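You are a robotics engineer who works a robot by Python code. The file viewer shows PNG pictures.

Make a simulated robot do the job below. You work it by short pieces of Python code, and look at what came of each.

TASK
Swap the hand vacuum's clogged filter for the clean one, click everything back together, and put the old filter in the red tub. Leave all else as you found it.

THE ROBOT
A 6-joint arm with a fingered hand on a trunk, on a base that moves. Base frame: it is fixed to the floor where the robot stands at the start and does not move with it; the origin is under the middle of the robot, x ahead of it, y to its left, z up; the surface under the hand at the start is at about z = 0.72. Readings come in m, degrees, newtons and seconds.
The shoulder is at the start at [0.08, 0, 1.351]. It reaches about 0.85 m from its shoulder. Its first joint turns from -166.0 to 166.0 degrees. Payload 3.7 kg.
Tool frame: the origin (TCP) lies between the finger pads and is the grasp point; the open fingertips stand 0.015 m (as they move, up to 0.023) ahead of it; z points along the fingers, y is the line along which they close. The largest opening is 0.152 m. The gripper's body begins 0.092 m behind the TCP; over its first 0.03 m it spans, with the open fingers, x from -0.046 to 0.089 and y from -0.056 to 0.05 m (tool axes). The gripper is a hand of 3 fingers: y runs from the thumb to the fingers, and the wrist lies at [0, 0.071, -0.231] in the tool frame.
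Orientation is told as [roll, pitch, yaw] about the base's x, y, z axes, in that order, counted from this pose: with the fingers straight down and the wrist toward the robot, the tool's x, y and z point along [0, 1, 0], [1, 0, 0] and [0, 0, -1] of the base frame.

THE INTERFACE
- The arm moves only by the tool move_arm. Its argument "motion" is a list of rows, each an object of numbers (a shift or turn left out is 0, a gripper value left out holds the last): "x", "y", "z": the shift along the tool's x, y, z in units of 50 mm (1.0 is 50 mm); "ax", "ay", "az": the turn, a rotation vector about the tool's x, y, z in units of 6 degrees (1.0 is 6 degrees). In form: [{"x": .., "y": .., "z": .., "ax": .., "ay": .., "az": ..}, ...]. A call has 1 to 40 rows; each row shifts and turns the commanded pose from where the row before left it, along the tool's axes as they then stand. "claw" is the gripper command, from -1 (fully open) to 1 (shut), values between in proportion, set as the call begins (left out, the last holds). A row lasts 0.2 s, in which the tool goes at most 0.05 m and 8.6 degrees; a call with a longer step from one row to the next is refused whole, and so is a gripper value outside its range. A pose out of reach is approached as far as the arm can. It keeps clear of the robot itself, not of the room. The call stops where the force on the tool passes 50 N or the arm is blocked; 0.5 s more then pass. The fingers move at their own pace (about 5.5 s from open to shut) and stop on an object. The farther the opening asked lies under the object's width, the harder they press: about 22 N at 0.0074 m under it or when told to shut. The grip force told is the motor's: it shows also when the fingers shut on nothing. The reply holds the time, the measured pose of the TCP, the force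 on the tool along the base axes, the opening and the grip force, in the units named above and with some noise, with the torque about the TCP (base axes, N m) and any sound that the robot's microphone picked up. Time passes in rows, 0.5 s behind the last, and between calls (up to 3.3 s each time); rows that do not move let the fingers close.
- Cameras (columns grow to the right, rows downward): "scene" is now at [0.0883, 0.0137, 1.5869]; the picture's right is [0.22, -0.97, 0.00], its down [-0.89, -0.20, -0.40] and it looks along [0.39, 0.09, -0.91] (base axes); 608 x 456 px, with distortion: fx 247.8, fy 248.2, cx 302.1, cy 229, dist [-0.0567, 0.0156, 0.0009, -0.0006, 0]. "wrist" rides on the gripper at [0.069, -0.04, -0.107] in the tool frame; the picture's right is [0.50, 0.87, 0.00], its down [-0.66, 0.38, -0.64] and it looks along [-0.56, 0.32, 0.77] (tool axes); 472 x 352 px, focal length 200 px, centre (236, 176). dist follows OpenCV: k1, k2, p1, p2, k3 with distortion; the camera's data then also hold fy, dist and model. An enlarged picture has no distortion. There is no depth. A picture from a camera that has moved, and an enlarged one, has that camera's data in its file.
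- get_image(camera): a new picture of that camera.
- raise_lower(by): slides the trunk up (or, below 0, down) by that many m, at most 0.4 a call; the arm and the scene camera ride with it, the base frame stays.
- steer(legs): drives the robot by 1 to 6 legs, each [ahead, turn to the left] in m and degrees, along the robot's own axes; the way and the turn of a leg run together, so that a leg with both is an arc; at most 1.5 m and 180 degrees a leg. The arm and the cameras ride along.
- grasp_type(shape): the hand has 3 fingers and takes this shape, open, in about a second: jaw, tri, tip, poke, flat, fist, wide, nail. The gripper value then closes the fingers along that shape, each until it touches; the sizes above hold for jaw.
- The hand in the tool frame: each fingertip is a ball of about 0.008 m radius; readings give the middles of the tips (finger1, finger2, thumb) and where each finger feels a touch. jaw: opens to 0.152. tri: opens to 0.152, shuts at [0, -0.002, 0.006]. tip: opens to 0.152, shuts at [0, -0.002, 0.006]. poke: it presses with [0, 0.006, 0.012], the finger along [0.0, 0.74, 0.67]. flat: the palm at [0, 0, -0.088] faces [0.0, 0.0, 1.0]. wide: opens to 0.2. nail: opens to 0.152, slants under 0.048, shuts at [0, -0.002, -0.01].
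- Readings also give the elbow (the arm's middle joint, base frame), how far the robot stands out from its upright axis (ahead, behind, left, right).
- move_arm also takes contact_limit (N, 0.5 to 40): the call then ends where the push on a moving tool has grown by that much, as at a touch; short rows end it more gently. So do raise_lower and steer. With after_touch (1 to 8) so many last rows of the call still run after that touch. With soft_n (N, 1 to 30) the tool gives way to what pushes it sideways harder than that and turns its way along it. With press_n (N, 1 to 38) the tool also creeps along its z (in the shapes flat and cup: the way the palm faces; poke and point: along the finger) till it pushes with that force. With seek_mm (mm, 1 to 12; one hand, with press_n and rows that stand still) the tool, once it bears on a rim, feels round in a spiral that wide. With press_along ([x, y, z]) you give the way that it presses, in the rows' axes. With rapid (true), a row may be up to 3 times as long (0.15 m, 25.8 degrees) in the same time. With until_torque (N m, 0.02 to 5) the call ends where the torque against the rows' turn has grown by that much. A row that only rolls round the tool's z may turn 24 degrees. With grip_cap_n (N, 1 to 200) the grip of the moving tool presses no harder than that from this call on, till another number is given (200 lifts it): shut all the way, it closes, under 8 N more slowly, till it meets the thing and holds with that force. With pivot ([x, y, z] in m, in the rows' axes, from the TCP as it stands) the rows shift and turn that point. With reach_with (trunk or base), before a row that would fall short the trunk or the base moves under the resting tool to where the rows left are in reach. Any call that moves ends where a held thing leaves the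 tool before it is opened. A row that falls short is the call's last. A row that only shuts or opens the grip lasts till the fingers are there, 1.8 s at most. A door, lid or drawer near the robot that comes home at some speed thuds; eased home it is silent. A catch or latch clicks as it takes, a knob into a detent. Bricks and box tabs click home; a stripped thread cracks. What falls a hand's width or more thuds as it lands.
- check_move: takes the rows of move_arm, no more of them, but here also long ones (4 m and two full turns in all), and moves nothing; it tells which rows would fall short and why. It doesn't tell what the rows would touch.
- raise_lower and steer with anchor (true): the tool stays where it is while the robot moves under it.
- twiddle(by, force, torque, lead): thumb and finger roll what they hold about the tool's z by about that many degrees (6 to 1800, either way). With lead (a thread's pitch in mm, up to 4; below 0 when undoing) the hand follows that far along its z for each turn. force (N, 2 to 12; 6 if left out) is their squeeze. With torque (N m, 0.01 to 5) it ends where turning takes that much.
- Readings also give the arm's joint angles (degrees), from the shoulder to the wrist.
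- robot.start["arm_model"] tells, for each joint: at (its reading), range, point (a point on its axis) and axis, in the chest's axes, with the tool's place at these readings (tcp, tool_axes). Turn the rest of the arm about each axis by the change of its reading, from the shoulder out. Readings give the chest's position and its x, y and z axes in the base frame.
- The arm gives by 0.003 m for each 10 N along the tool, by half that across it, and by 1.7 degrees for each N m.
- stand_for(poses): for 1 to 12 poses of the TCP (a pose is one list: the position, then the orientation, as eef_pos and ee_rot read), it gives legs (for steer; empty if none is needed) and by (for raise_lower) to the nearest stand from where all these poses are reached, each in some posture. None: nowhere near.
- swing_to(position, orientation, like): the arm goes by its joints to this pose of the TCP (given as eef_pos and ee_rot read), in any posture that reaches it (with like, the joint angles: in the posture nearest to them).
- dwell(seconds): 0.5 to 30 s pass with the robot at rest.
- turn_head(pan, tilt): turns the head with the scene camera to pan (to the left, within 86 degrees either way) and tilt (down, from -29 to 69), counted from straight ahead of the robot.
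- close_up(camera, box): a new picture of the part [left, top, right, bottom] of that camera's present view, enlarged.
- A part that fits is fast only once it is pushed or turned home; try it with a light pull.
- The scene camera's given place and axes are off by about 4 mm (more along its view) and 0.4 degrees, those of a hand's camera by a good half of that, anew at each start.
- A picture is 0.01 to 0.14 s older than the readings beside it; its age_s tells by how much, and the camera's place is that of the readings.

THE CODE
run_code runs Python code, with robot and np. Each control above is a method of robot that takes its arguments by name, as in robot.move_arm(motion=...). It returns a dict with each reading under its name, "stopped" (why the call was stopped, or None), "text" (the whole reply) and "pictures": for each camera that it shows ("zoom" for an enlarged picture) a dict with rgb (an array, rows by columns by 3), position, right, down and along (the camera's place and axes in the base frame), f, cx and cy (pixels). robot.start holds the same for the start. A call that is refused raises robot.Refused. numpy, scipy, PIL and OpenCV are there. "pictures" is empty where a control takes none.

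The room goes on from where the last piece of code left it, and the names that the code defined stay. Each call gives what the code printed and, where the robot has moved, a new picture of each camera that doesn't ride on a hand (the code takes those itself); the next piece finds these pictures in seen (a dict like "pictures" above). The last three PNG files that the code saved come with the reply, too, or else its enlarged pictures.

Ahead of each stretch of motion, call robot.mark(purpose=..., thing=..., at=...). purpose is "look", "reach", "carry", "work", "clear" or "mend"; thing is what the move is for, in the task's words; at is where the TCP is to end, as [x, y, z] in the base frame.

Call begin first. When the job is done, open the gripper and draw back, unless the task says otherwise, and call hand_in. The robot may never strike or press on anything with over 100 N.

Request:
begin()

```text
The code runs in /workdir/runs/start0.
t: 0.0
eef_pos: [0.3095, 0.5146, 1.034]
ee_rot: [0.0, 0.0, 0.0]
ft_force: [0.5, -0.1, -0.1]
moment: [-0.02, -0.01, 0.02]
gripper_width: 0.1517
grasp_force: 0.1
shape: jaw
fingertips: [[0.0726, 0.0419, 0.0064], [-0.0726, 0.0422, 0.0057], [0.0, -0.0839, 0.006]]
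joint angles: [-59.8, 69.4, 0.0, 28.4, 37.8, -115.2, 71.0]
elbow: [0.2481, 0.2865, 1.2623]
trunk travel left (down, up): [-0.712, 0.128]
robot x, y, heading: [-0.0016, -0.003, 0.1]
stands out: [0.438, 0.268, 0.611, 0.304]
chest position: [0.0003, -0.0, 1.3513]
chest axes: [[1.0, 0.0, 0.0], [0.0, 1.0, -0.0002], [0.0, 0.0002, 1.0]]
head pan, tilt: [12.9, 66.1]
at 0 s; pictures: scene
```

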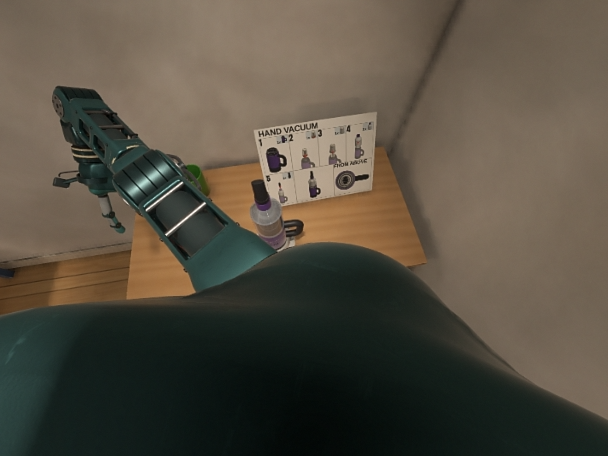

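```python
print(robot.start.keys())
print(robot.start['arm_model'])
from PIL import Image
def save(p,n): Image.fromarray(p['rgb']).save(n)
r=robot.close_up(camera='scene',box=[245,105,385,210]); save(r['pictures']['zoom'],'a.png')
print({k:v for k,v in r['pictures']['zoom'].items() if k!='rgb'}, r['pictures']['zoom']['rgb'].shape)
r=robot.close_up(camera='scene',box=[220,170,330,260]); save(r['pictures']['zoom'],'b.png')
r=robot.get_image(camera='wrist'); save(r['pictures']['wrist'],'c.png')
```

```text
dict_keys(['stopped', 'text', 't', 'eef_pos', 'ee_rot', 'ft_force', 'moment', 'gripper_width', 'grasp_force', 'shape', 'fingertips', 'joint angles', 'elbow', 'trunk travel left (down, up)', 'robot x, y, heading', 'stands out', 'chest position', 'chest axes', 'head pan, tilt', 'pictures', 'arm_model'])
{'at': [-59.8, 69.39, 0.0, 28.39, 37.84, -115.17, 71.04], 'range': [[-164.0, 164.0], [-66.0, 124.0], [0.0, 0.0], [2.0, 147.0], [-164.0, 164.0], [-115.0, 55.0], [-172.0, 172.0]], 'point': [[0.08, -0.0003, 0.0983], [0.08, -0.0003, 0.0001], [0.1282, 0.0826, -0.036], [0.2469, 0.2865, -0.0872], [0.291, 0.3623, -0.1106], [0.3797, 0.5147, -0.0864], [0.3347, 0.5146, -0.14]], 'axis': [[0.0, 0.0002, -1.0], [0.8642, -0.5031, -0.0001], [0.0, 0.0, 0.0], [0.8642, -0.5031, -0.0001], [0.4984, 0.8563, 0.1356], [0.7243, -0.3253, -0.6079], [-0.6431, -0.001, -0.7658]], 'slides': [False, False, False, False, False, False, False], 'tcp': [0.3089, 0.5145, -0.317], 'tool_axes': [[-0.0003, 1.0, -0.001], [1.0, 0.0003, -0.0004], [-0.0004, -0.001, -1.0]]}
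{'position': array([0.0883, 0.0137, 1.5869]), 'right': array([ 2.232e-01, -9.748e-01,  2.000e-04]), 'down': array([-0.8913, -0.2042, -0.4048]), 'along': array([ 0.3946,  0.0902, -0.9144]), 'f': 1047.1, 'cx': 247.7, 'cy': 534.5, 'age_s': 0.028} (454, 608, 3)
at 0 s; pictures: a.png, b.png, c.png
```

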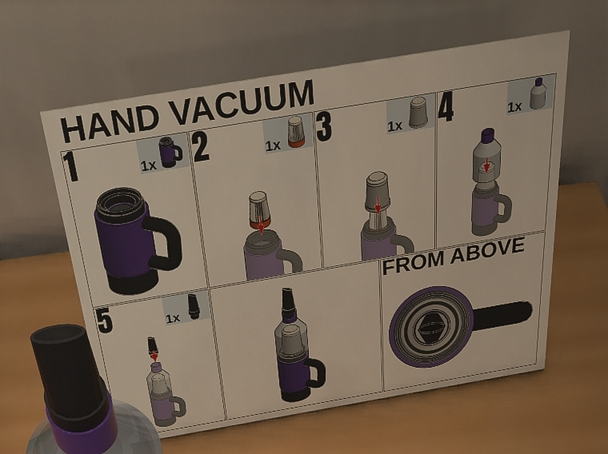

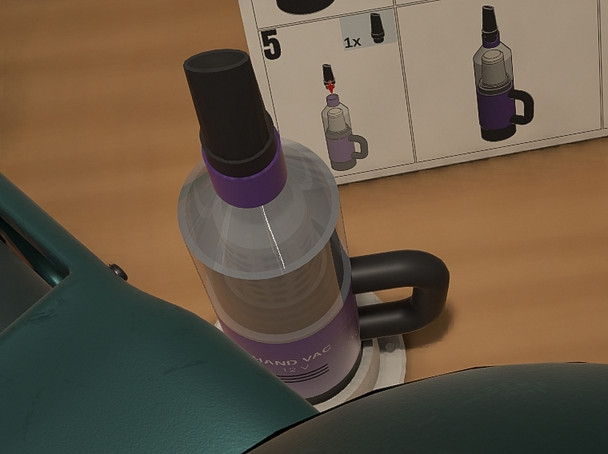

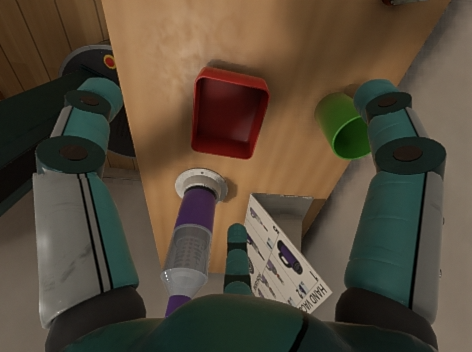

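```python
for n,b in zip('abc',[[255,125,320,178],[310,115,375,170],[262,160,335,210]]):
    r=robot.close_up(camera='scene',box=b); save(r['pictures']['zoom'],n+'.png')
```

```text
at 0 s; pictures: a.png, b.png, c.png
```

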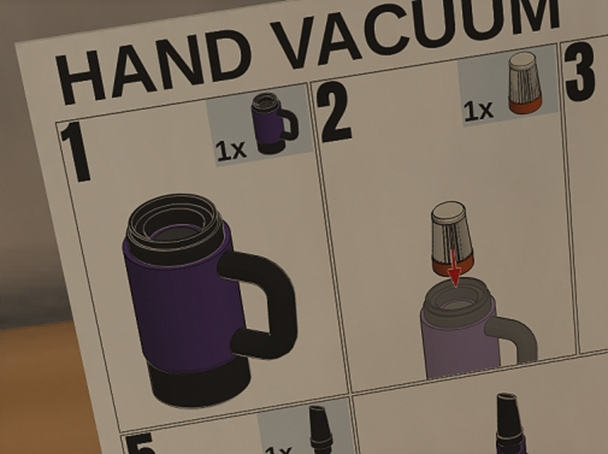

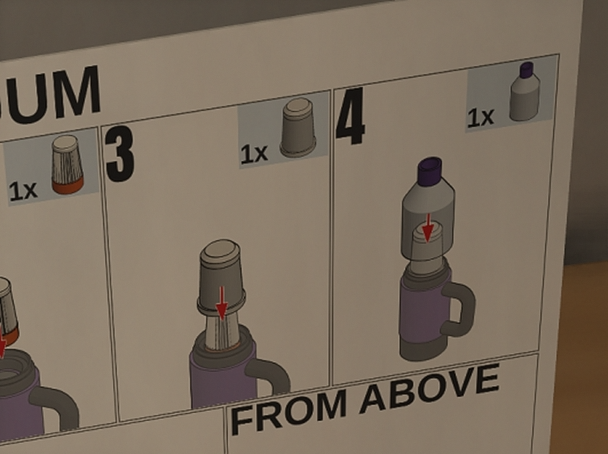

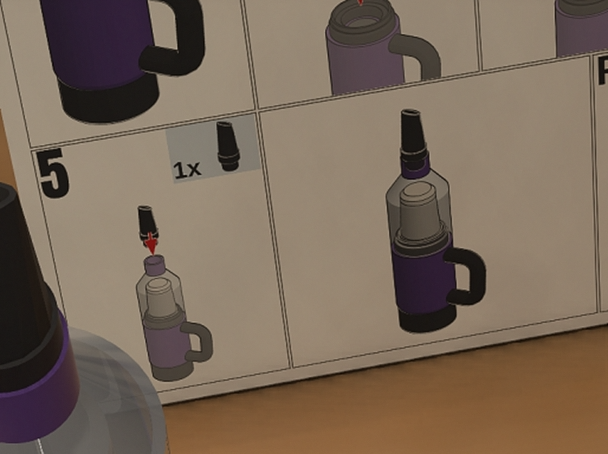

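```python
r=robot.get_image(camera='wrist'); W0=r['pictures']['wrist']; print({k:v for k,v in W0.items() if k!='rgb'})
Z0=[]
for n,b in zip('abc',[[110,160,300,320],[300,0,472,110],[150,150,250,240]]):
    r=robot.close_up(camera='wrist',box=b); save(r['pictures']['zoom'],n+'.png'); Z0.append(r['pictures']['zoom'])
```

```text
{'position': array([0.2694, 0.5847, 1.1391]), 'right': array([8.659e-01, 5.003e-01, 4.000e-04]), 'down': array([ 0.3824, -0.6624,  0.6442]), 'along': array([ 0.3225, -0.5577, -0.7649]), 'f': 199.6, 'cx': 236.0, 'cy': 176.0, 'age_s': 0.025}
at 0 s; pictures: a.png, b.png, c.png
```

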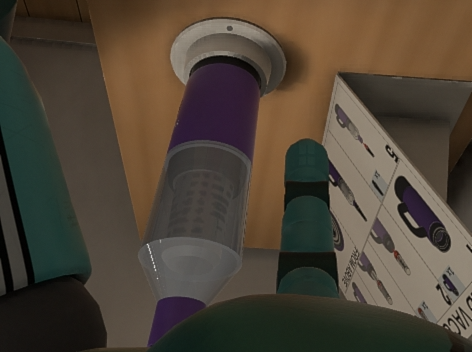

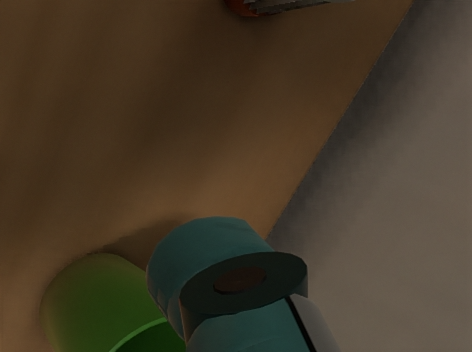

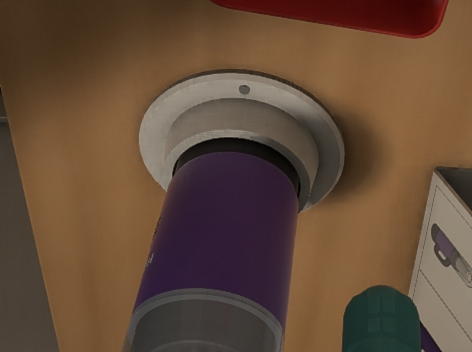

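```python
import cv2
from scipy.spatial.transform import Rotation as Rot
def ray(p,u,v):
    if 'dist' in p and p['dist'] is not None:
        K=np.array([[p['f'],0,p['cx']],[0,p.get('fy',p['f']),p['cy']],[0,0,1]])
        x,y=cv2.undistortPoints(np.array([[[u,v]]],float),K,np.array(p['dist'],float))[0,0]
    else:
        x=(u-p['cx'])/p['f']; y=(v-p['cy'])/p['f']
    d=np.array(p['along'])+x*np.array(p['right'])+y*np.array(p['down'])
    return np.array(p['position']),d/np.linalg.norm(d)
def onz(p,u,v,z):
    o,d=ray(p,u,v); return o+d*(z-o[2])/d[2]
def proj(p,P):
    P=np.atleast_2d(P)-np.array(p['position'])
    c=np.stack([P@p['right'],P@p['down'],P@p['along']],1)
    if 'dist' in p and p['dist'] is not None:
        K=np.array([[p['f'],0,p['cx']],[0,p.get('fy',p['f']),p['cy']],[0,0,1]])
        return cv2.projectPoints(c,np.zeros(3),np.zeros(3),K,np.array(p['dist'],float))[0][:,0]
    return np.stack([p['cx']+p['f']*c[:,0]/c[:,2],p['cy']+p['f']*c[:,1]/c[:,2]],1)
def tri(*rs):
    A=np.zeros((3,3));b=np.zeros(3)
    for o,d in rs:
        M=np.eye(3)-np.outer(d,d);A+=M;b+=M@o
    P=np.linalg.solve(A,b)
    return P,[np.linalg.norm(np.cross(P-o,d)) for o,d in rs]
S0=robot.get_image(camera='scene')['pictures']['scene']
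print({k:v for k,v in S0.items() if k!='rgb'})
np.set_printoptions(precision=4,suppress=True)
print('table corners',[onz(S0,*q,0.72) for q in [(387,148),(426,263),(127,298),(134,215)]])
print('dock',onz(Z0[2],241,146,0.725))
print('tub',[onz(W0,*q,0.76) for q in [(197,77),(270,92),(252,159),(191,150)]])
print('filter',onz(W0,390,0,0.72))
print('cup',onz(W0,335,110,0.72))
print('card',onz(W0,249,193,0.72),onz(S0,373,190,0.72),onz(S0,281,206,0.72))
print('table',[onz(W0,*q,0.72) for q in [(102,0),(160,270),(450,0),(330,195)]])
ZS=[]
for n,b in zip('abc',[[40,120,220,260],[230,170,320,260],[120,130,220,210]]):
    r=robot.close_up(camera='scene',box=b); save(r['pictures']['zoom'],n+'.png'); ZS.append(r['pictures']['zoom'])
```

```text
{'position': array([0.0883, 0.0137, 1.5869]), 'right': array([ 2.232e-01, -9.748e-01,  2.000e-04]), 'down': array([-0.8913, -0.2042, -0.4048]), 'along': array([ 0.3946,  0.0902, -0.9144]), 'f': 247.8, 'cx': 302.1, 'cy': 229.0, 'fy': 248.2, 'dist': array([-0.0567,  0.0156,  0.0009, -0.0006,  0.    ]), 'model': 'radial', 'age_s': 0.028}
table corners [array([ 0.9405, -0.1872,  0.72  ]), array([ 0.4315, -0.3731,  0.72  ]), array([0.07  , 0.6363, 0.72  ]), array([0.372 , 0.7714, 0.72  ])]
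dock [0.3794 0.1968 0.725 ]
tub [array([0.2567, 0.4704, 0.76  ]), array([0.3825, 0.5138, 0.76  ]), array([0.4356, 0.3714, 0.76  ]), array([0.304 , 0.3238, 0.76  ])]
filter [0.4749 0.7144 0.72  ]
cup [0.5375 0.5459 0.72  ]
card [0.5123 0.2414 0.72  ] [ 0.7    -0.1477  0.72  ] [0.5414 0.2037 0.72  ]
table [array([0.082 , 0.4874, 0.72  ]), array([ 0.4263, -0.3777,  0.72  ]), array([0.5568, 0.7617, 0.72  ]), array([0.7262, 0.3552, 0.72  ])]
at 0 s; pictures: a.png, b.png, c.png
```

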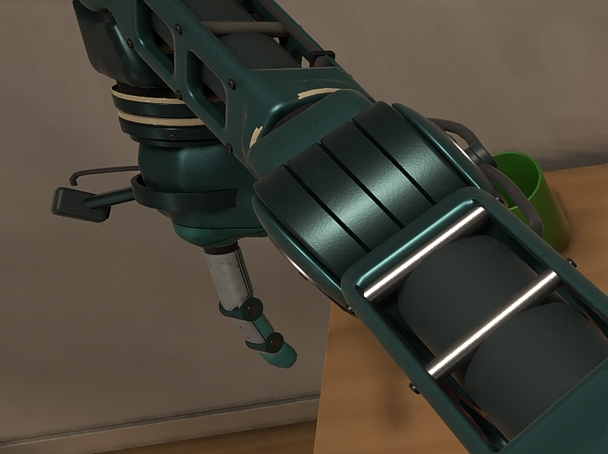

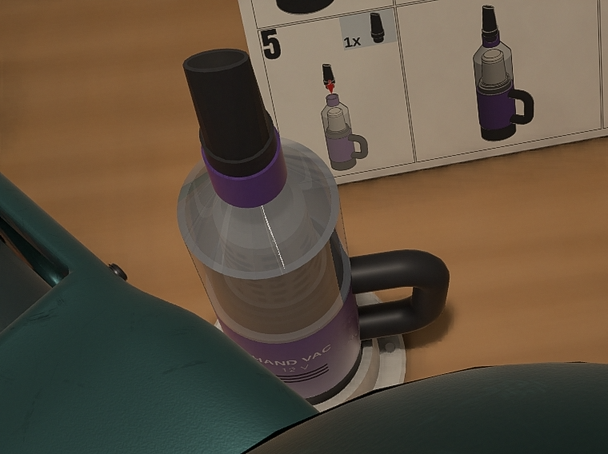

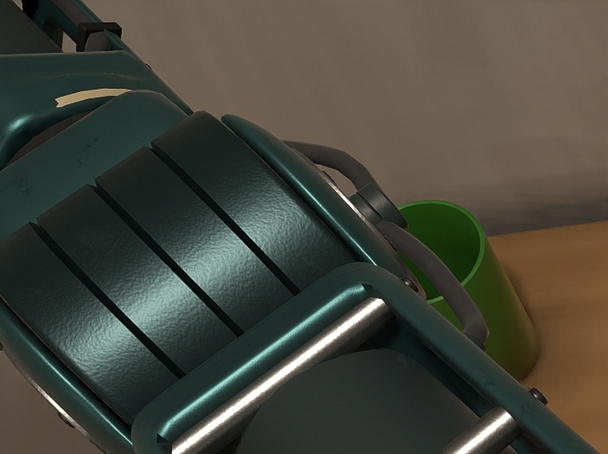

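```python
def up(p,s=2):
    q=dict(p); q['rgb']=cv2.resize(p['rgb'],None,fx=s,fy=s,interpolation=cv2.INTER_CUBIC)
    q['f']=p['f']*s; q['cx']=(p['cx']+.5)*s-.5; q['cy']=(p['cy']+.5)*s-.5
    if 'fy' in p: q['fy']=p['fy']*s
    return q
def gam(p,g=0.65):
    q=dict(p); q['rgb']=(255*(p['rgb']/255.)**g).astype(np.uint8); return q
def zoom(cam,box,s=2,g=0.7):
    return gam(up(robot.close_up(camera=cam,box=[float(b) for b in box])['pictures']['zoom'],s),g)
A=zoom('scene',[232,175,312,255]); B=zoom('wrist',[140,160,260,320]); C=zoom('wrist',[150,210,230,315])
save(A,'a.png');save(B,'b.png');save(C,'c.png')
print(A['rgb'].shape,B['rgb'].shape,C['rgb'].shape)
```

```text
(908, 1216, 3) (704, 944, 3) (704, 944, 3)
at 0 s; pictures: a.png, b.png, c.png
```

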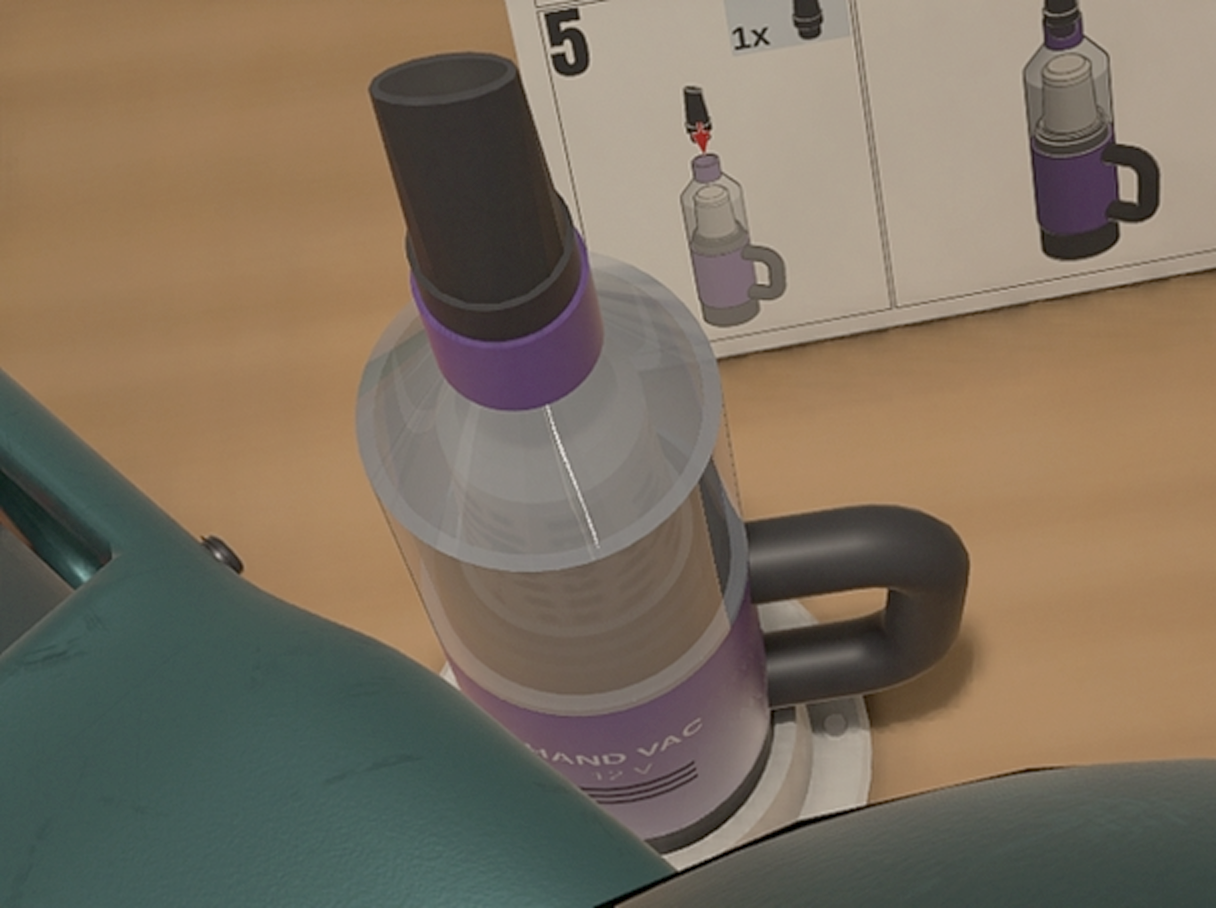

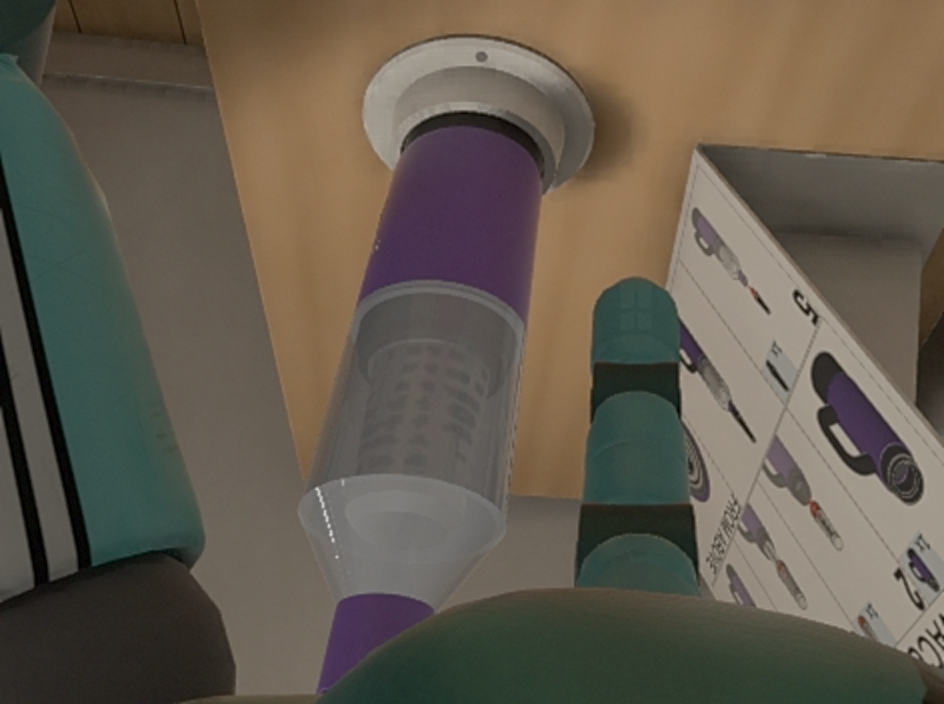

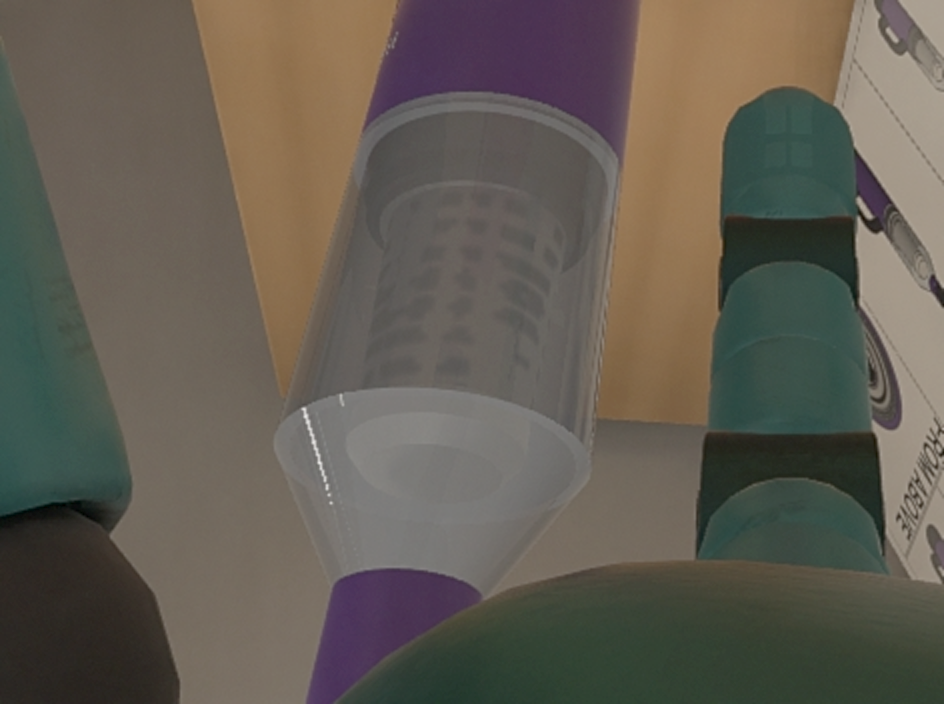

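```python
from scipy.optimize import least_squares
def fitcirc(obs,x0,fix={}):
    # obs: list of (pic,[pts]); params x,y,z,r
    idx=[i for i in range(4) if i not in fix]
    def full(x):
        f=np.array(x0,float); f[idx]=x
        for k,v in fix.items(): f[k]=v
        return f
    th=np.linspace(0,2*np.pi,1441)
    def res(x):
        f=full(x); P=np.stack([f[0]+f[3]*np.cos(th),f[1]+f[3]*np.sin(th),f[2]+0*th],1)
        out=[]
        for p,pts in obs:
            uv=proj(p,P).astype(np.float32)
            for q in pts: out.append(cv2.pointPolygonTest(uv.reshape(-1,1,2),(float(q[0]),float(q[1])),True))
        return np.array(out)
    s=least_squares(res,np.array(x0,float)[idx],diff_step=None,x_scale=0.001,jac=lambda x:np.stack([(res(x+1e-4*e)-res(x-1e-4*e))/2e-4 for e in np.eye(len(idx))],1))
    return full(s.x),np.round(s.fun,1)
sh=fitcirc([(A,[(357,415),(385,505),(450,558),(530,572),(620,555),(690,492),(721,400),(690,310),(610,258),(385,328)]),(C,[(274,440),(305,405),(400,387),(480,394),(560,423),(591,466)])],[0.38,0.197,0.97,0.04]);print('shoulder',sh)
bo=fitcirc([(A,[(460,683),(520,709),(580,715),(650,699),(720,647),(748,580)]),(C,[(368,125),(410,100),(470,91),(540,101),(600,136),(620,160)])],[0.38,0.197,0.87,0.04]);print('bottom',bo)
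nk=fitcirc([(A,[(440,370),(470,400),(515,410),(560,399),(595,365),(604,330)]),(C,[(333,583),(360,571),(400,568),(450,579),(481,597)])],[0.38,0.197,1.0,0.02]);print('neck bottom',nk)
dk=fitcirc([(B,[(362,115),(385,65),(430,41),(480,37),(540,55),(585,95),(594,130),(570,180)]),(A,[(868,730),(868,780),(800,602)])],[0.38,0.197,.725,0.06]);print('dock',dk)
c=nk[0]
print('neck top',fitcirc([(A,[(412,280),(440,325),(495,342),(550,325),(583,280),(584,245)])],[0.38,0.197,1.03,0.02],{0:c[0],1:c[1]}))
print('collar top',fitcirc([(A,[(406,240),(430,290),(485,310),(540,292),(573,245),(566,205)])],[0.38,0.197,1.03,0.02],{0:c[0],1:c[1]}))
for z in (1.08,1.1,1.12,1.14): print(z,onz(A,443,80,z),onz(A,370,92,z),onz(A,517,68,z),onz(A,440,54,z),onz(A,446,107,z))
```

```text
shoulder (array([0.3854, 0.1866, 0.9714, 0.0454]), array([ 1.6,  3.1,  1.9,  3.8, -0.5,  2.9,  0.9, -3. , -2.9, -3.2, -5.4,
       -5.8, -2.8, -1.7,  0.1,  6.3]))
bottom (array([0.3854, 0.1876, 0.8763, 0.0456]), array([-3.6,  3.9,  6. ,  4.4, -1.6, -4.4, -5.3, -3.9, -2.5, -1.3,  3.3,
        2.9]))
neck bottom (array([0.3872, 0.1881, 0.9993, 0.0193]), array([ -1.2,   5.2,   8.4,   6.4,   1.2,  -5.3, -28.8,   0.3,  21.5,
        15. ,  -8.1]))
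dock (array([0.3852, 0.1875, 0.7227, 0.0769]), array([ 0.3, -0.2, -1.5, -1.6, -0.1,  1.2,  3.9,  3.7,  0.3,  2.3, -5.7]))
neck top (array([0.3872, 0.1881, 1.0365, 0.0198]), array([ 2.4,  2.5,  0.7, -1. , -1.7, -2.9]))
collar top (array([0.3872, 0.1881, 1.049 , 0.0186]), array([ 1.5,  2.6,  0.1, -0.4, -2.4, -1.4]))
1.08 [0.4058 0.199  1.08  ] [0.3993 0.2134 1.08  ] [0.4123 0.1843 1.08  ] [0.4121 0.2016 1.08  ] [0.3993 0.1963 1.08  ]
1.1 [0.3933 0.1917 1.1   ] [0.387  0.2055 1.1   ] [0.3995 0.1776 1.1   ] [0.3993 0.1942 1.1   ] [0.387  0.1891 1.1   ]
1.12 [0.3807 0.1844 1.12  ] [0.3748 0.1977 1.12  ] [0.3868 0.1708 1.12  ] [0.3865 0.1868 1.12  ] [0.3747 0.1819 1.12  ]
1.14 [0.3682 0.1771 1.14  ] [0.3625 0.1898 1.14  ] [0.374  0.1641 1.14  ] [0.3738 0.1794 1.14  ] [0.3625 0.1747 1.14  ]
at 0 s; pictures: none, as the robot has not moved
```

```python
AM=robot.start['arm_model']
q0=np.array(AM['at']); RNG=np.array(AM['range']); PT=np.array(AM['point']); AX=np.array(AM['axis'])
R0=np.array([[0,1,0],[1,0,0],[0,0,-1.]]).T
def fk(q,full=False):
    R=np.eye(3);t=np.zeros(3);pts=[]
    for i in range(7):
        pts.append(R@PT[i]+t)
        if np.linalg.norm(AX[i])<.5: continue
        Ri=Rot.from_rotvec(AX[i]/np.linalg.norm(AX[i])*np.radians(q[i]-q0[i])).as_matrix()
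        t=t+R@(PT[i]-Ri@PT[i]); R=R@Ri
    out=(R@np.array(AM['tcp'])+t,R@np.array(AM['tool_axes']).T)
    return out+(np.array(pts),) if full else out
def Rof(rpy): return Rot.from_euler('xyz',rpy,degrees=True).as_matrix()@R0
def rpyof(R): return Rot.from_matrix(R@R0.T).as_euler('xyz',degrees=True)
ID=[0,1,3,4,5,6]
def ik(p,R,qi):
    def res(x):
        q=np.zeros(7);q[ID]=x; a,b=fk(q)
        return np.r_[(a-p),0.3*Rot.from_matrix(b@R.T).as_rotvec()]
    x0=np.clip(np.array(qi)[ID],RNG[ID,0]+.01,RNG[ID,1]-.01)
    s=least_squares(res,x0,bounds=(RNG[ID,0],RNG[ID,1]),max_nfev=60)
    q=np.zeros(7);q[ID]=s.x; return q,np.linalg.norm(s.fun)
np.set_printoptions(precision=4,suppress=True,linewidth=160)
for ch in (1.351,1.475):
  for z in (0.93,1.02,1.15):
    for yaw in (-150,-120,-90,-60,-30,0):
        q,e=ik(np.array([0.386,0.188,z-ch]),Rof([0,0,yaw]),[-30,30,0,80,40,-90,120])
        print(ch,z,yaw,np.round(q),round(e,4))
D=zoom('wrist',[360,0,440,40],2,0.5); save(D,'a.png')
save(zoom('wrist',[0,0,236,200],2,0.5),'b.png')
```

```text
1.351 0.93 -150 [-26.   5.   0. 125.   7. -90. 172.] 0.0403
1.351 0.93 -120 [-25.   7.   0. 123.  22. -96. 154.] 0.0
1.351 0.93 -90 [ -21.   11.    0.  117.   39. -108.  130.] 0.0
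1.351 0.93 -60 [ -22.   14.    0.  108.   46. -115.  107.] 0.0338
1.351 0.93 -30 [ -28.   15.    0.   97.   41. -115.   80.] 0.1053
1.351 0.93 0 [ -27.   65.    0.    2.   18. -115.   28.] 0.111
1.351 1.02 -150 [ -30.   17.    0.  135.    0. -112.  172.] 0.0478
1.351 1.02 -120 [ -25.   19.    0.  133.   24. -115.  162.] 0.0
1.351 1.02 -90 [ -21.   18.    0.  125.   43. -115.  141.] 0.0292
1.351 1.02 -60 [ -23.   17.    0.  117.   51. -115.  118.] 0.0872
1.351 1.02 -30 [ -29.   15.    0.  109.   48. -115.   93.] 0.1603
1.351 1.02 0 [ -34.   10.    0.  106.   31. -115.   57.] 0.2273
1.351 1.15 -150 [ -35.   27.    0.  137.   -9. -115.  172.] 0.0967
1.351 1.15 -120 [ -22.   29.    0.  134.   32. -115.  169.] 0.089
1.351 1.15 -90 [ -17.   31.    0.  128.   58. -115.  156.] 0.1043
1.351 1.15 -60 [ -16.   32.    0.  122.   76. -115.  143.] 0.146
1.351 1.15 -30 [  -4.   51.    0.  143.  133. -115.  172.] 0.1864
1.351 1.15 0 [ -12.   58.    0.  147.  156. -115.  172.] 0.2038
1.475 0.93 -150 [-26.  -2.   0. 105.   7. -63. 172.] 0.0284
1.475 0.93 -120 [-25.   0.   0. 103.  23. -70. 144.] 0.0
1.475 0.93 -90 [-21.   5.   0.  97.  37. -87. 114.] 0.0
1.475 0.93 -60 [ -20.   11.    0.   89.   41. -104.   90.] 0.0
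1.475 0.93 -30 [ -24.   17.    0.   78.   35. -115.   64.] 0.0189
1.475 0.93 0 [ -27.   33.    0.   45.   19. -115.   31.] 0.0546
1.475 1.02 -150 [-25.   2.   0. 121.   7. -82. 172.] 0.0367
1.475 1.02 -120 [-25.   4.   0. 119.  22. -89. 151.] 0.0
1.475 1.02 -90 [ -21.    9.    0.  113.   38. -102.  126.] 0.0
1.475 1.02 -60 [ -21.   14.    0.  104.   45. -115.  103.] 0.0127
1.475 1.02 -30 [ -27.   15.    0.   91.   39. -115.   76.] 0.0829
1.475 1.02 0 [ -26.   62.    0.    2.   17. -112.   26.] 0.0992
1.475 1.15 -150 [ -30.   18.    0.  135.   -1. -114.  172.] 0.0477
1.475 1.15 -120 [ -25.   19.    0.  133.   24. -115.  163.] 0.0027
1.475 1.15 -90 [ -21.   19.    0.  125.   43. -115.  142.] 0.033
1.475 1.15 -60 [ -23.   18.    0.  117.   52. -115.  119.] 0.0905
1.475 1.15 -30 [ -28.   15.    0.  110.   48. -115.   94.] 0.1637
1.475 1.15 0 [ -34.    9.    0.  107.   31. -115.   57.] 0.2312
at 0 s; pictures: a.png, b.png
```

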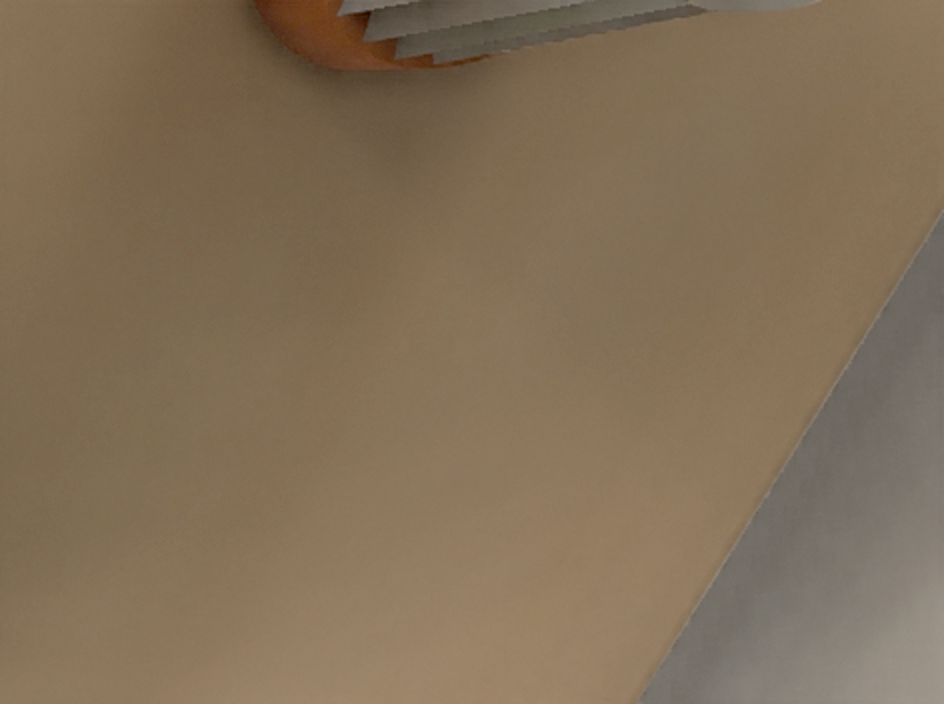

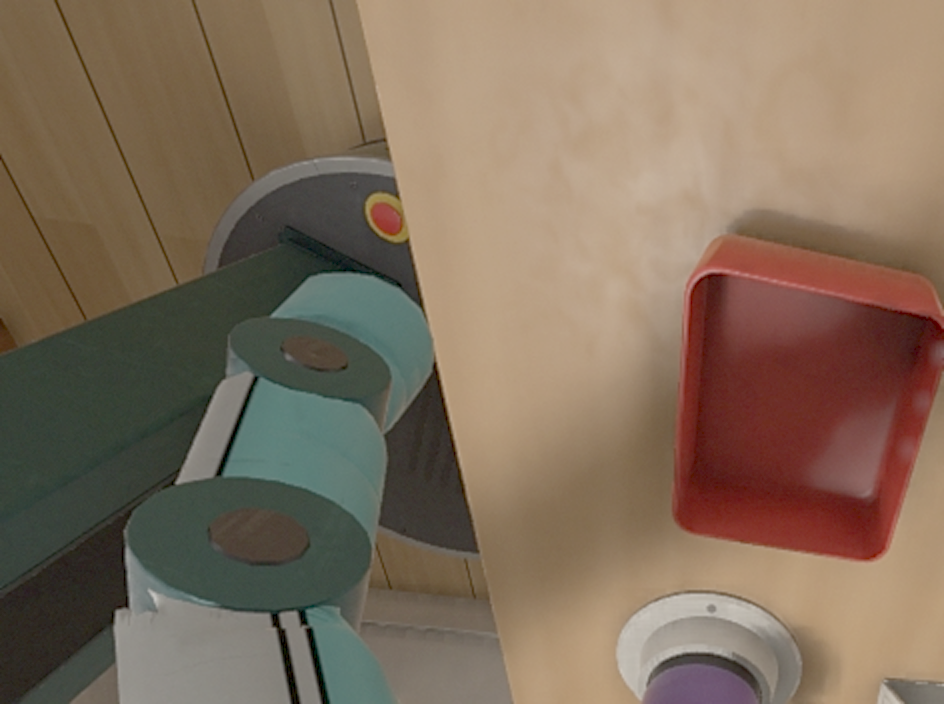

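```python
print([onz(D,*q,0.72) for q in [(255,5),(290,48),(345,70)]], onz(D,440,68,0.74))
nv=np.array([0.929,0.370]); tv=np.array([-0.370,0.929])
for rad in (0.42,0.48,0.54,0.6,0.63):
    for off in (-90,-120,-135,-150):
        ok=[];q=np.array([0,30,0,80,30,-70,130.])
        for dz in np.arange(-0.74,-0.1,0.02):
            q2,e=ik(np.array([0.08+rad,0,dz]),Rof([0,0,off]),q)
            if e<1e-3: ok.append(dz); q=q2
        print(rad,off,(round(min(ok),2),round(max(ok),2)) if ok else None,np.round(q))
print(robot.stand_for(poses=[[0.386,0.188,1.16,0,0,-140],[0.386,0.188,0.93,0,0,-140]]))
print(robot.stand_for(poses=[[0.46,0.735,0.77,0,0,-90],[0.386,0.188,0.93,0,0,-140]]))
save(zoom('scene',[380,220,480,300],2,0.5),'a.png');save(zoom('scene',[0,200,200,340],2,0.5),'b.png')
```

```text
[array([0.4638, 0.7075, 0.72  ]), array([0.4718, 0.7071, 0.72  ]), array([0.4804, 0.7095, 0.72  ])] [0.4807 0.7098 0.74  ]
0.42 -90 (np.float64(-0.66), np.float64(-0.46)) [  10.   24.    0.   89.   44. -113.   98.]
0.42 -120 (np.float64(-0.68), np.float64(-0.36)) [   9.   26.    0.  110.   41. -113.  135.]
0.42 -135 (np.float64(-0.7), np.float64(-0.32)) [   8.   29.    0.  116.   34. -114.  150.]
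0.42 -150 (np.float64(-0.72), np.float64(-0.3)) [   6.   30.    0.  120.   24. -114.  162.]
0.48 -90 (np.float64(-0.58), np.float64(-0.4)) [   8.   37.    0.   78.   44. -115.  101.]
0.48 -120 (np.float64(-0.64), np.float64(-0.3)) [   8.   40.    0.   98.   41. -114.  137.]
0.48 -135 (np.float64(-0.64), np.float64(-0.26)) [   7.   43.    0.  103.   34. -114.  151.]
0.48 -150 (np.float64(-0.66), np.float64(-0.24)) [   5.   44.    0.  107.   24. -114.  162.]
0.54 -90 (np.float64(-0.5), np.float64(-0.32)) [   7.   53.    0.   63.   45. -115.  103.]
0.54 -120 (np.float64(-0.56), np.float64(-0.2)) [   7.   59.    0.   80.   41. -115.  139.]
0.54 -135 (np.float64(-0.58), np.float64(-0.16)) [   6.   62.    0.   84.   33. -114.  152.]
0.54 -150 (np.float64(-0.6), np.float64(-0.14)) [   4.   64.    0.   87.   23. -114.  162.]
0.6 -90 (np.float64(-0.3), np.float64(-0.16)) [   7.   91.    0.   13.   41. -105.   94.]
0.6 -120 (np.float64(-0.44), np.float64(-0.12)) [   6.   80.    0.   49.   38. -106.  132.]
0.6 -135 (np.float64(-0.48), np.float64(-0.12)) [   5.   76.    0.   58.   31. -104.  145.]
0.6 -150 (np.float64(-0.5), np.float64(-0.12)) [   4.   74.    0.   64.   21. -102.  158.]
0.63 -90 None [  0.  30.   0.  80.  30. -70. 130.]
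0.63 -120 (np.float64(-0.34), np.float64(-0.12)) [  6.  95.   0.  14.  36. -89. 120.]
0.63 -135 (np.float64(-0.4), np.float64(-0.12)) [  5.  84.   0.  39.  30. -94. 140.]
0.63 -150 (np.float64(-0.44), np.float64(-0.12)) [  4.  80.   0.  48.  21. -93. 154.]
{'stopped': None, 'text': 'legs: [[-0.075, 0.0]]\nby: 0.1', 'legs': [[-0.075, 0.0]], 'by': 0.1, 'pictures': {}}
{'stopped': None, 'text': 'legs: None\nby: None', 'legs': None, 'by': None, 'pictures': {}}
at 0 s; pictures: scene, a.png, b.png
```

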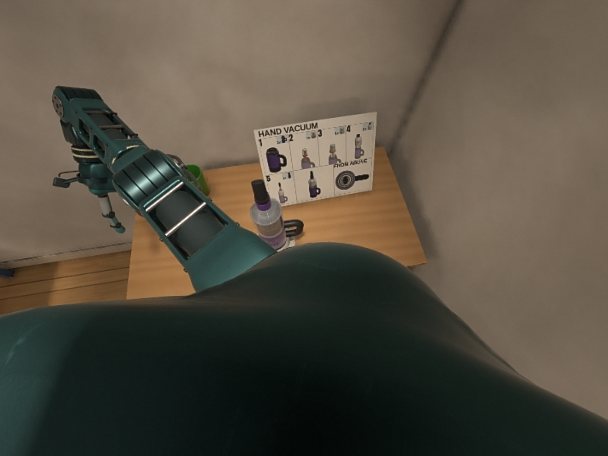

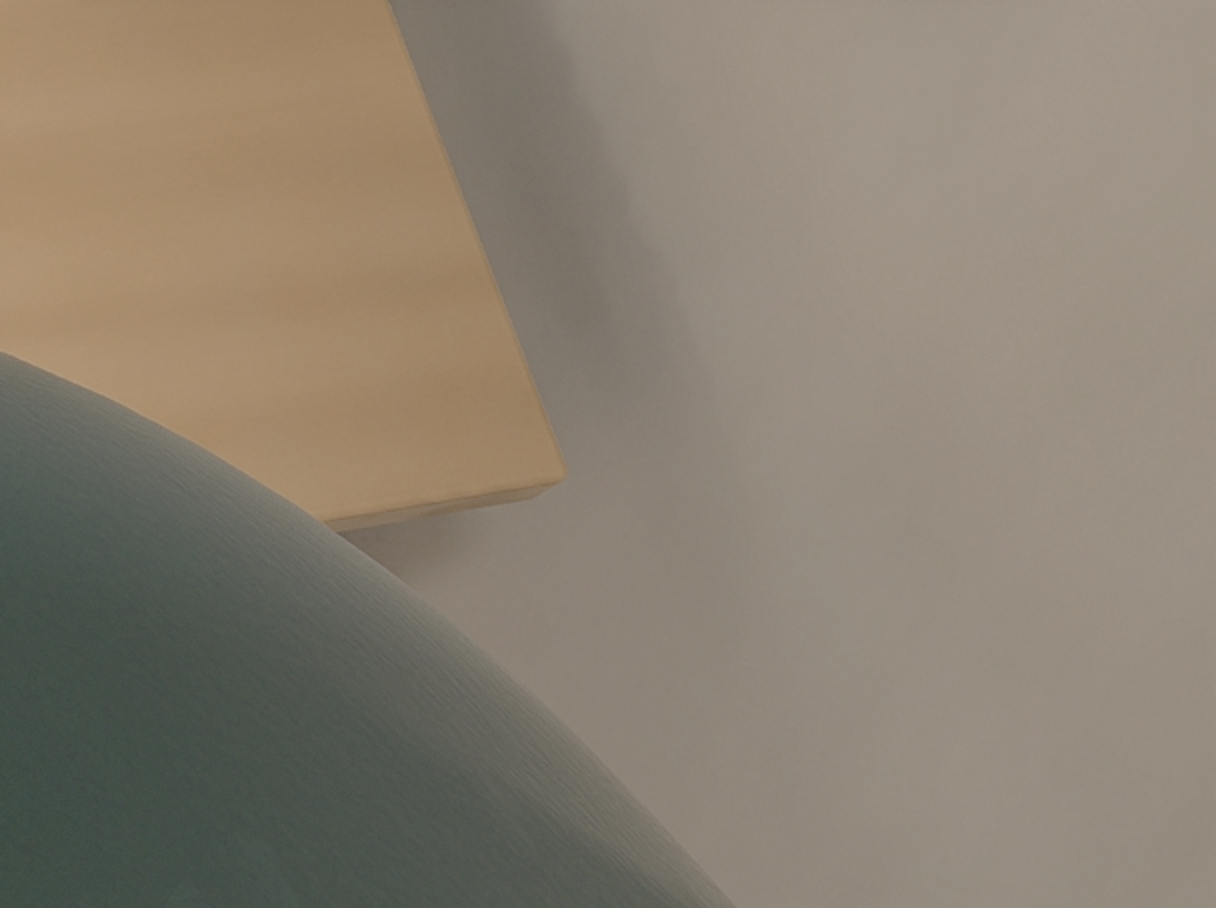

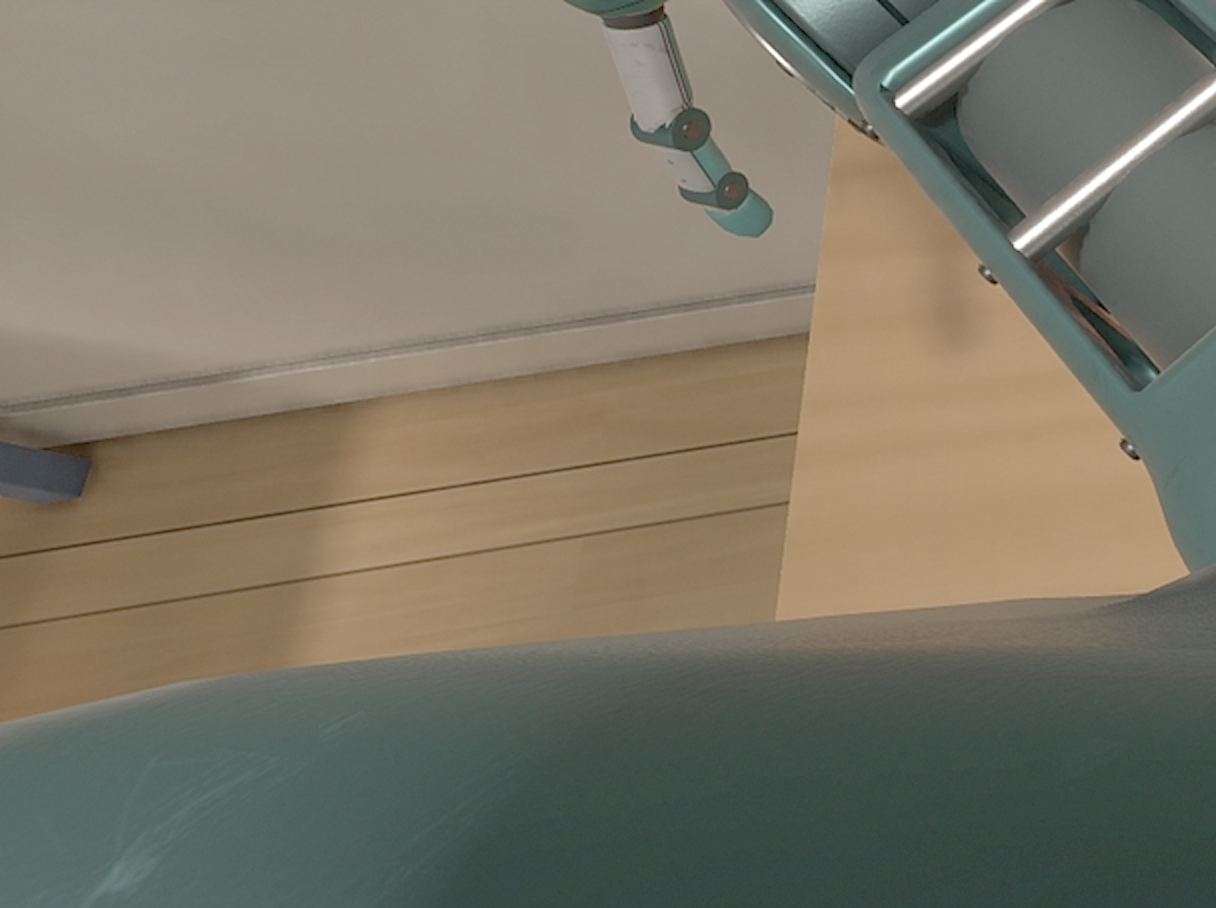

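```python
robot.mark(purpose='look',thing='free room beside the table',at=[0.3095,0.5146,1.034])
r=robot.turn_head(pan=86,tilt=42); print(r['text'])
```

```text
t: 1.9
eef_pos: [0.3096, 0.5147, 1.034]
ee_rot: [0.0, 0.0, 0.0]
ft_force: [0.0, 0.5, 0.5]
moment: [-0.03, -0.03, -0.01]
gripper_width: 0.1517
grasp_force: 0.0
shape: jaw
fingertips: [[0.0726, 0.0419, 0.0064], [-0.0726, 0.0422, 0.0057], [0.0, -0.0839, 0.006]]
joint angles: [-59.8, 69.4, 0.0, 28.4, 37.8, -115.2, 71.0]
elbow: [0.2481, 0.2865, 1.2623]
trunk travel left (down, up): [-0.712, 0.128]
robot x, y, heading: [-0.0016, -0.003, 0.1]
stands out: [0.438, 0.268, 0.611, 0.304]
chest position: [0.0003, -0.0, 1.3513]
chest axes: [[1.0, 0.0, 0.0], [0.0, 1.0, -0.0002], [0.0, 0.0002, 1.0]]
head pan, tilt: [85.9, 41.9]
at 2 s; pictures: scene
```

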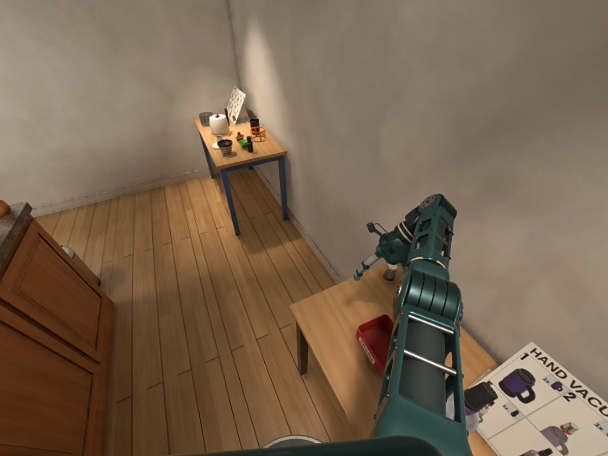

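```python
S1=seen['scene']
def nt(P): return np.round([P[:2]@nv,P[:2]@tv,P[2]],3)
print('cab floor',[nt(onz(S1,*q,0)) for q in [(113,305),(104,455)]])
print('cab top',[nt(onz(S1,*q,0.9)) for q in [(30,207),(0,258)]])
print('corner',nt(onz(S1,291,306,.72)),'leg',nt(onz(S1,299,373,0)),nt(onz(S1,307,373,0)))
E=zoom('scene',[365,250,415,295]);save(E,'a.png')
F=zoom('scene',[260,290,360,390]);save(F,'b.png')
G=zoom('scene',[0,150,200,456]);save(G,'c.png')
```

```text
cab floor [array([-0.788,  1.54 ,  0.   ]), array([-0.767,  0.606,  0.   ])]
cab top [array([-0.755,  1.539,  0.9  ]), array([-0.753,  1.158,  0.9  ])]
corner [0.258 0.565 0.72 ] leg [0.271 0.533 0.   ] [0.314 0.512 0.   ]
at 2 s; pictures: a.png, b.png, c.png
```

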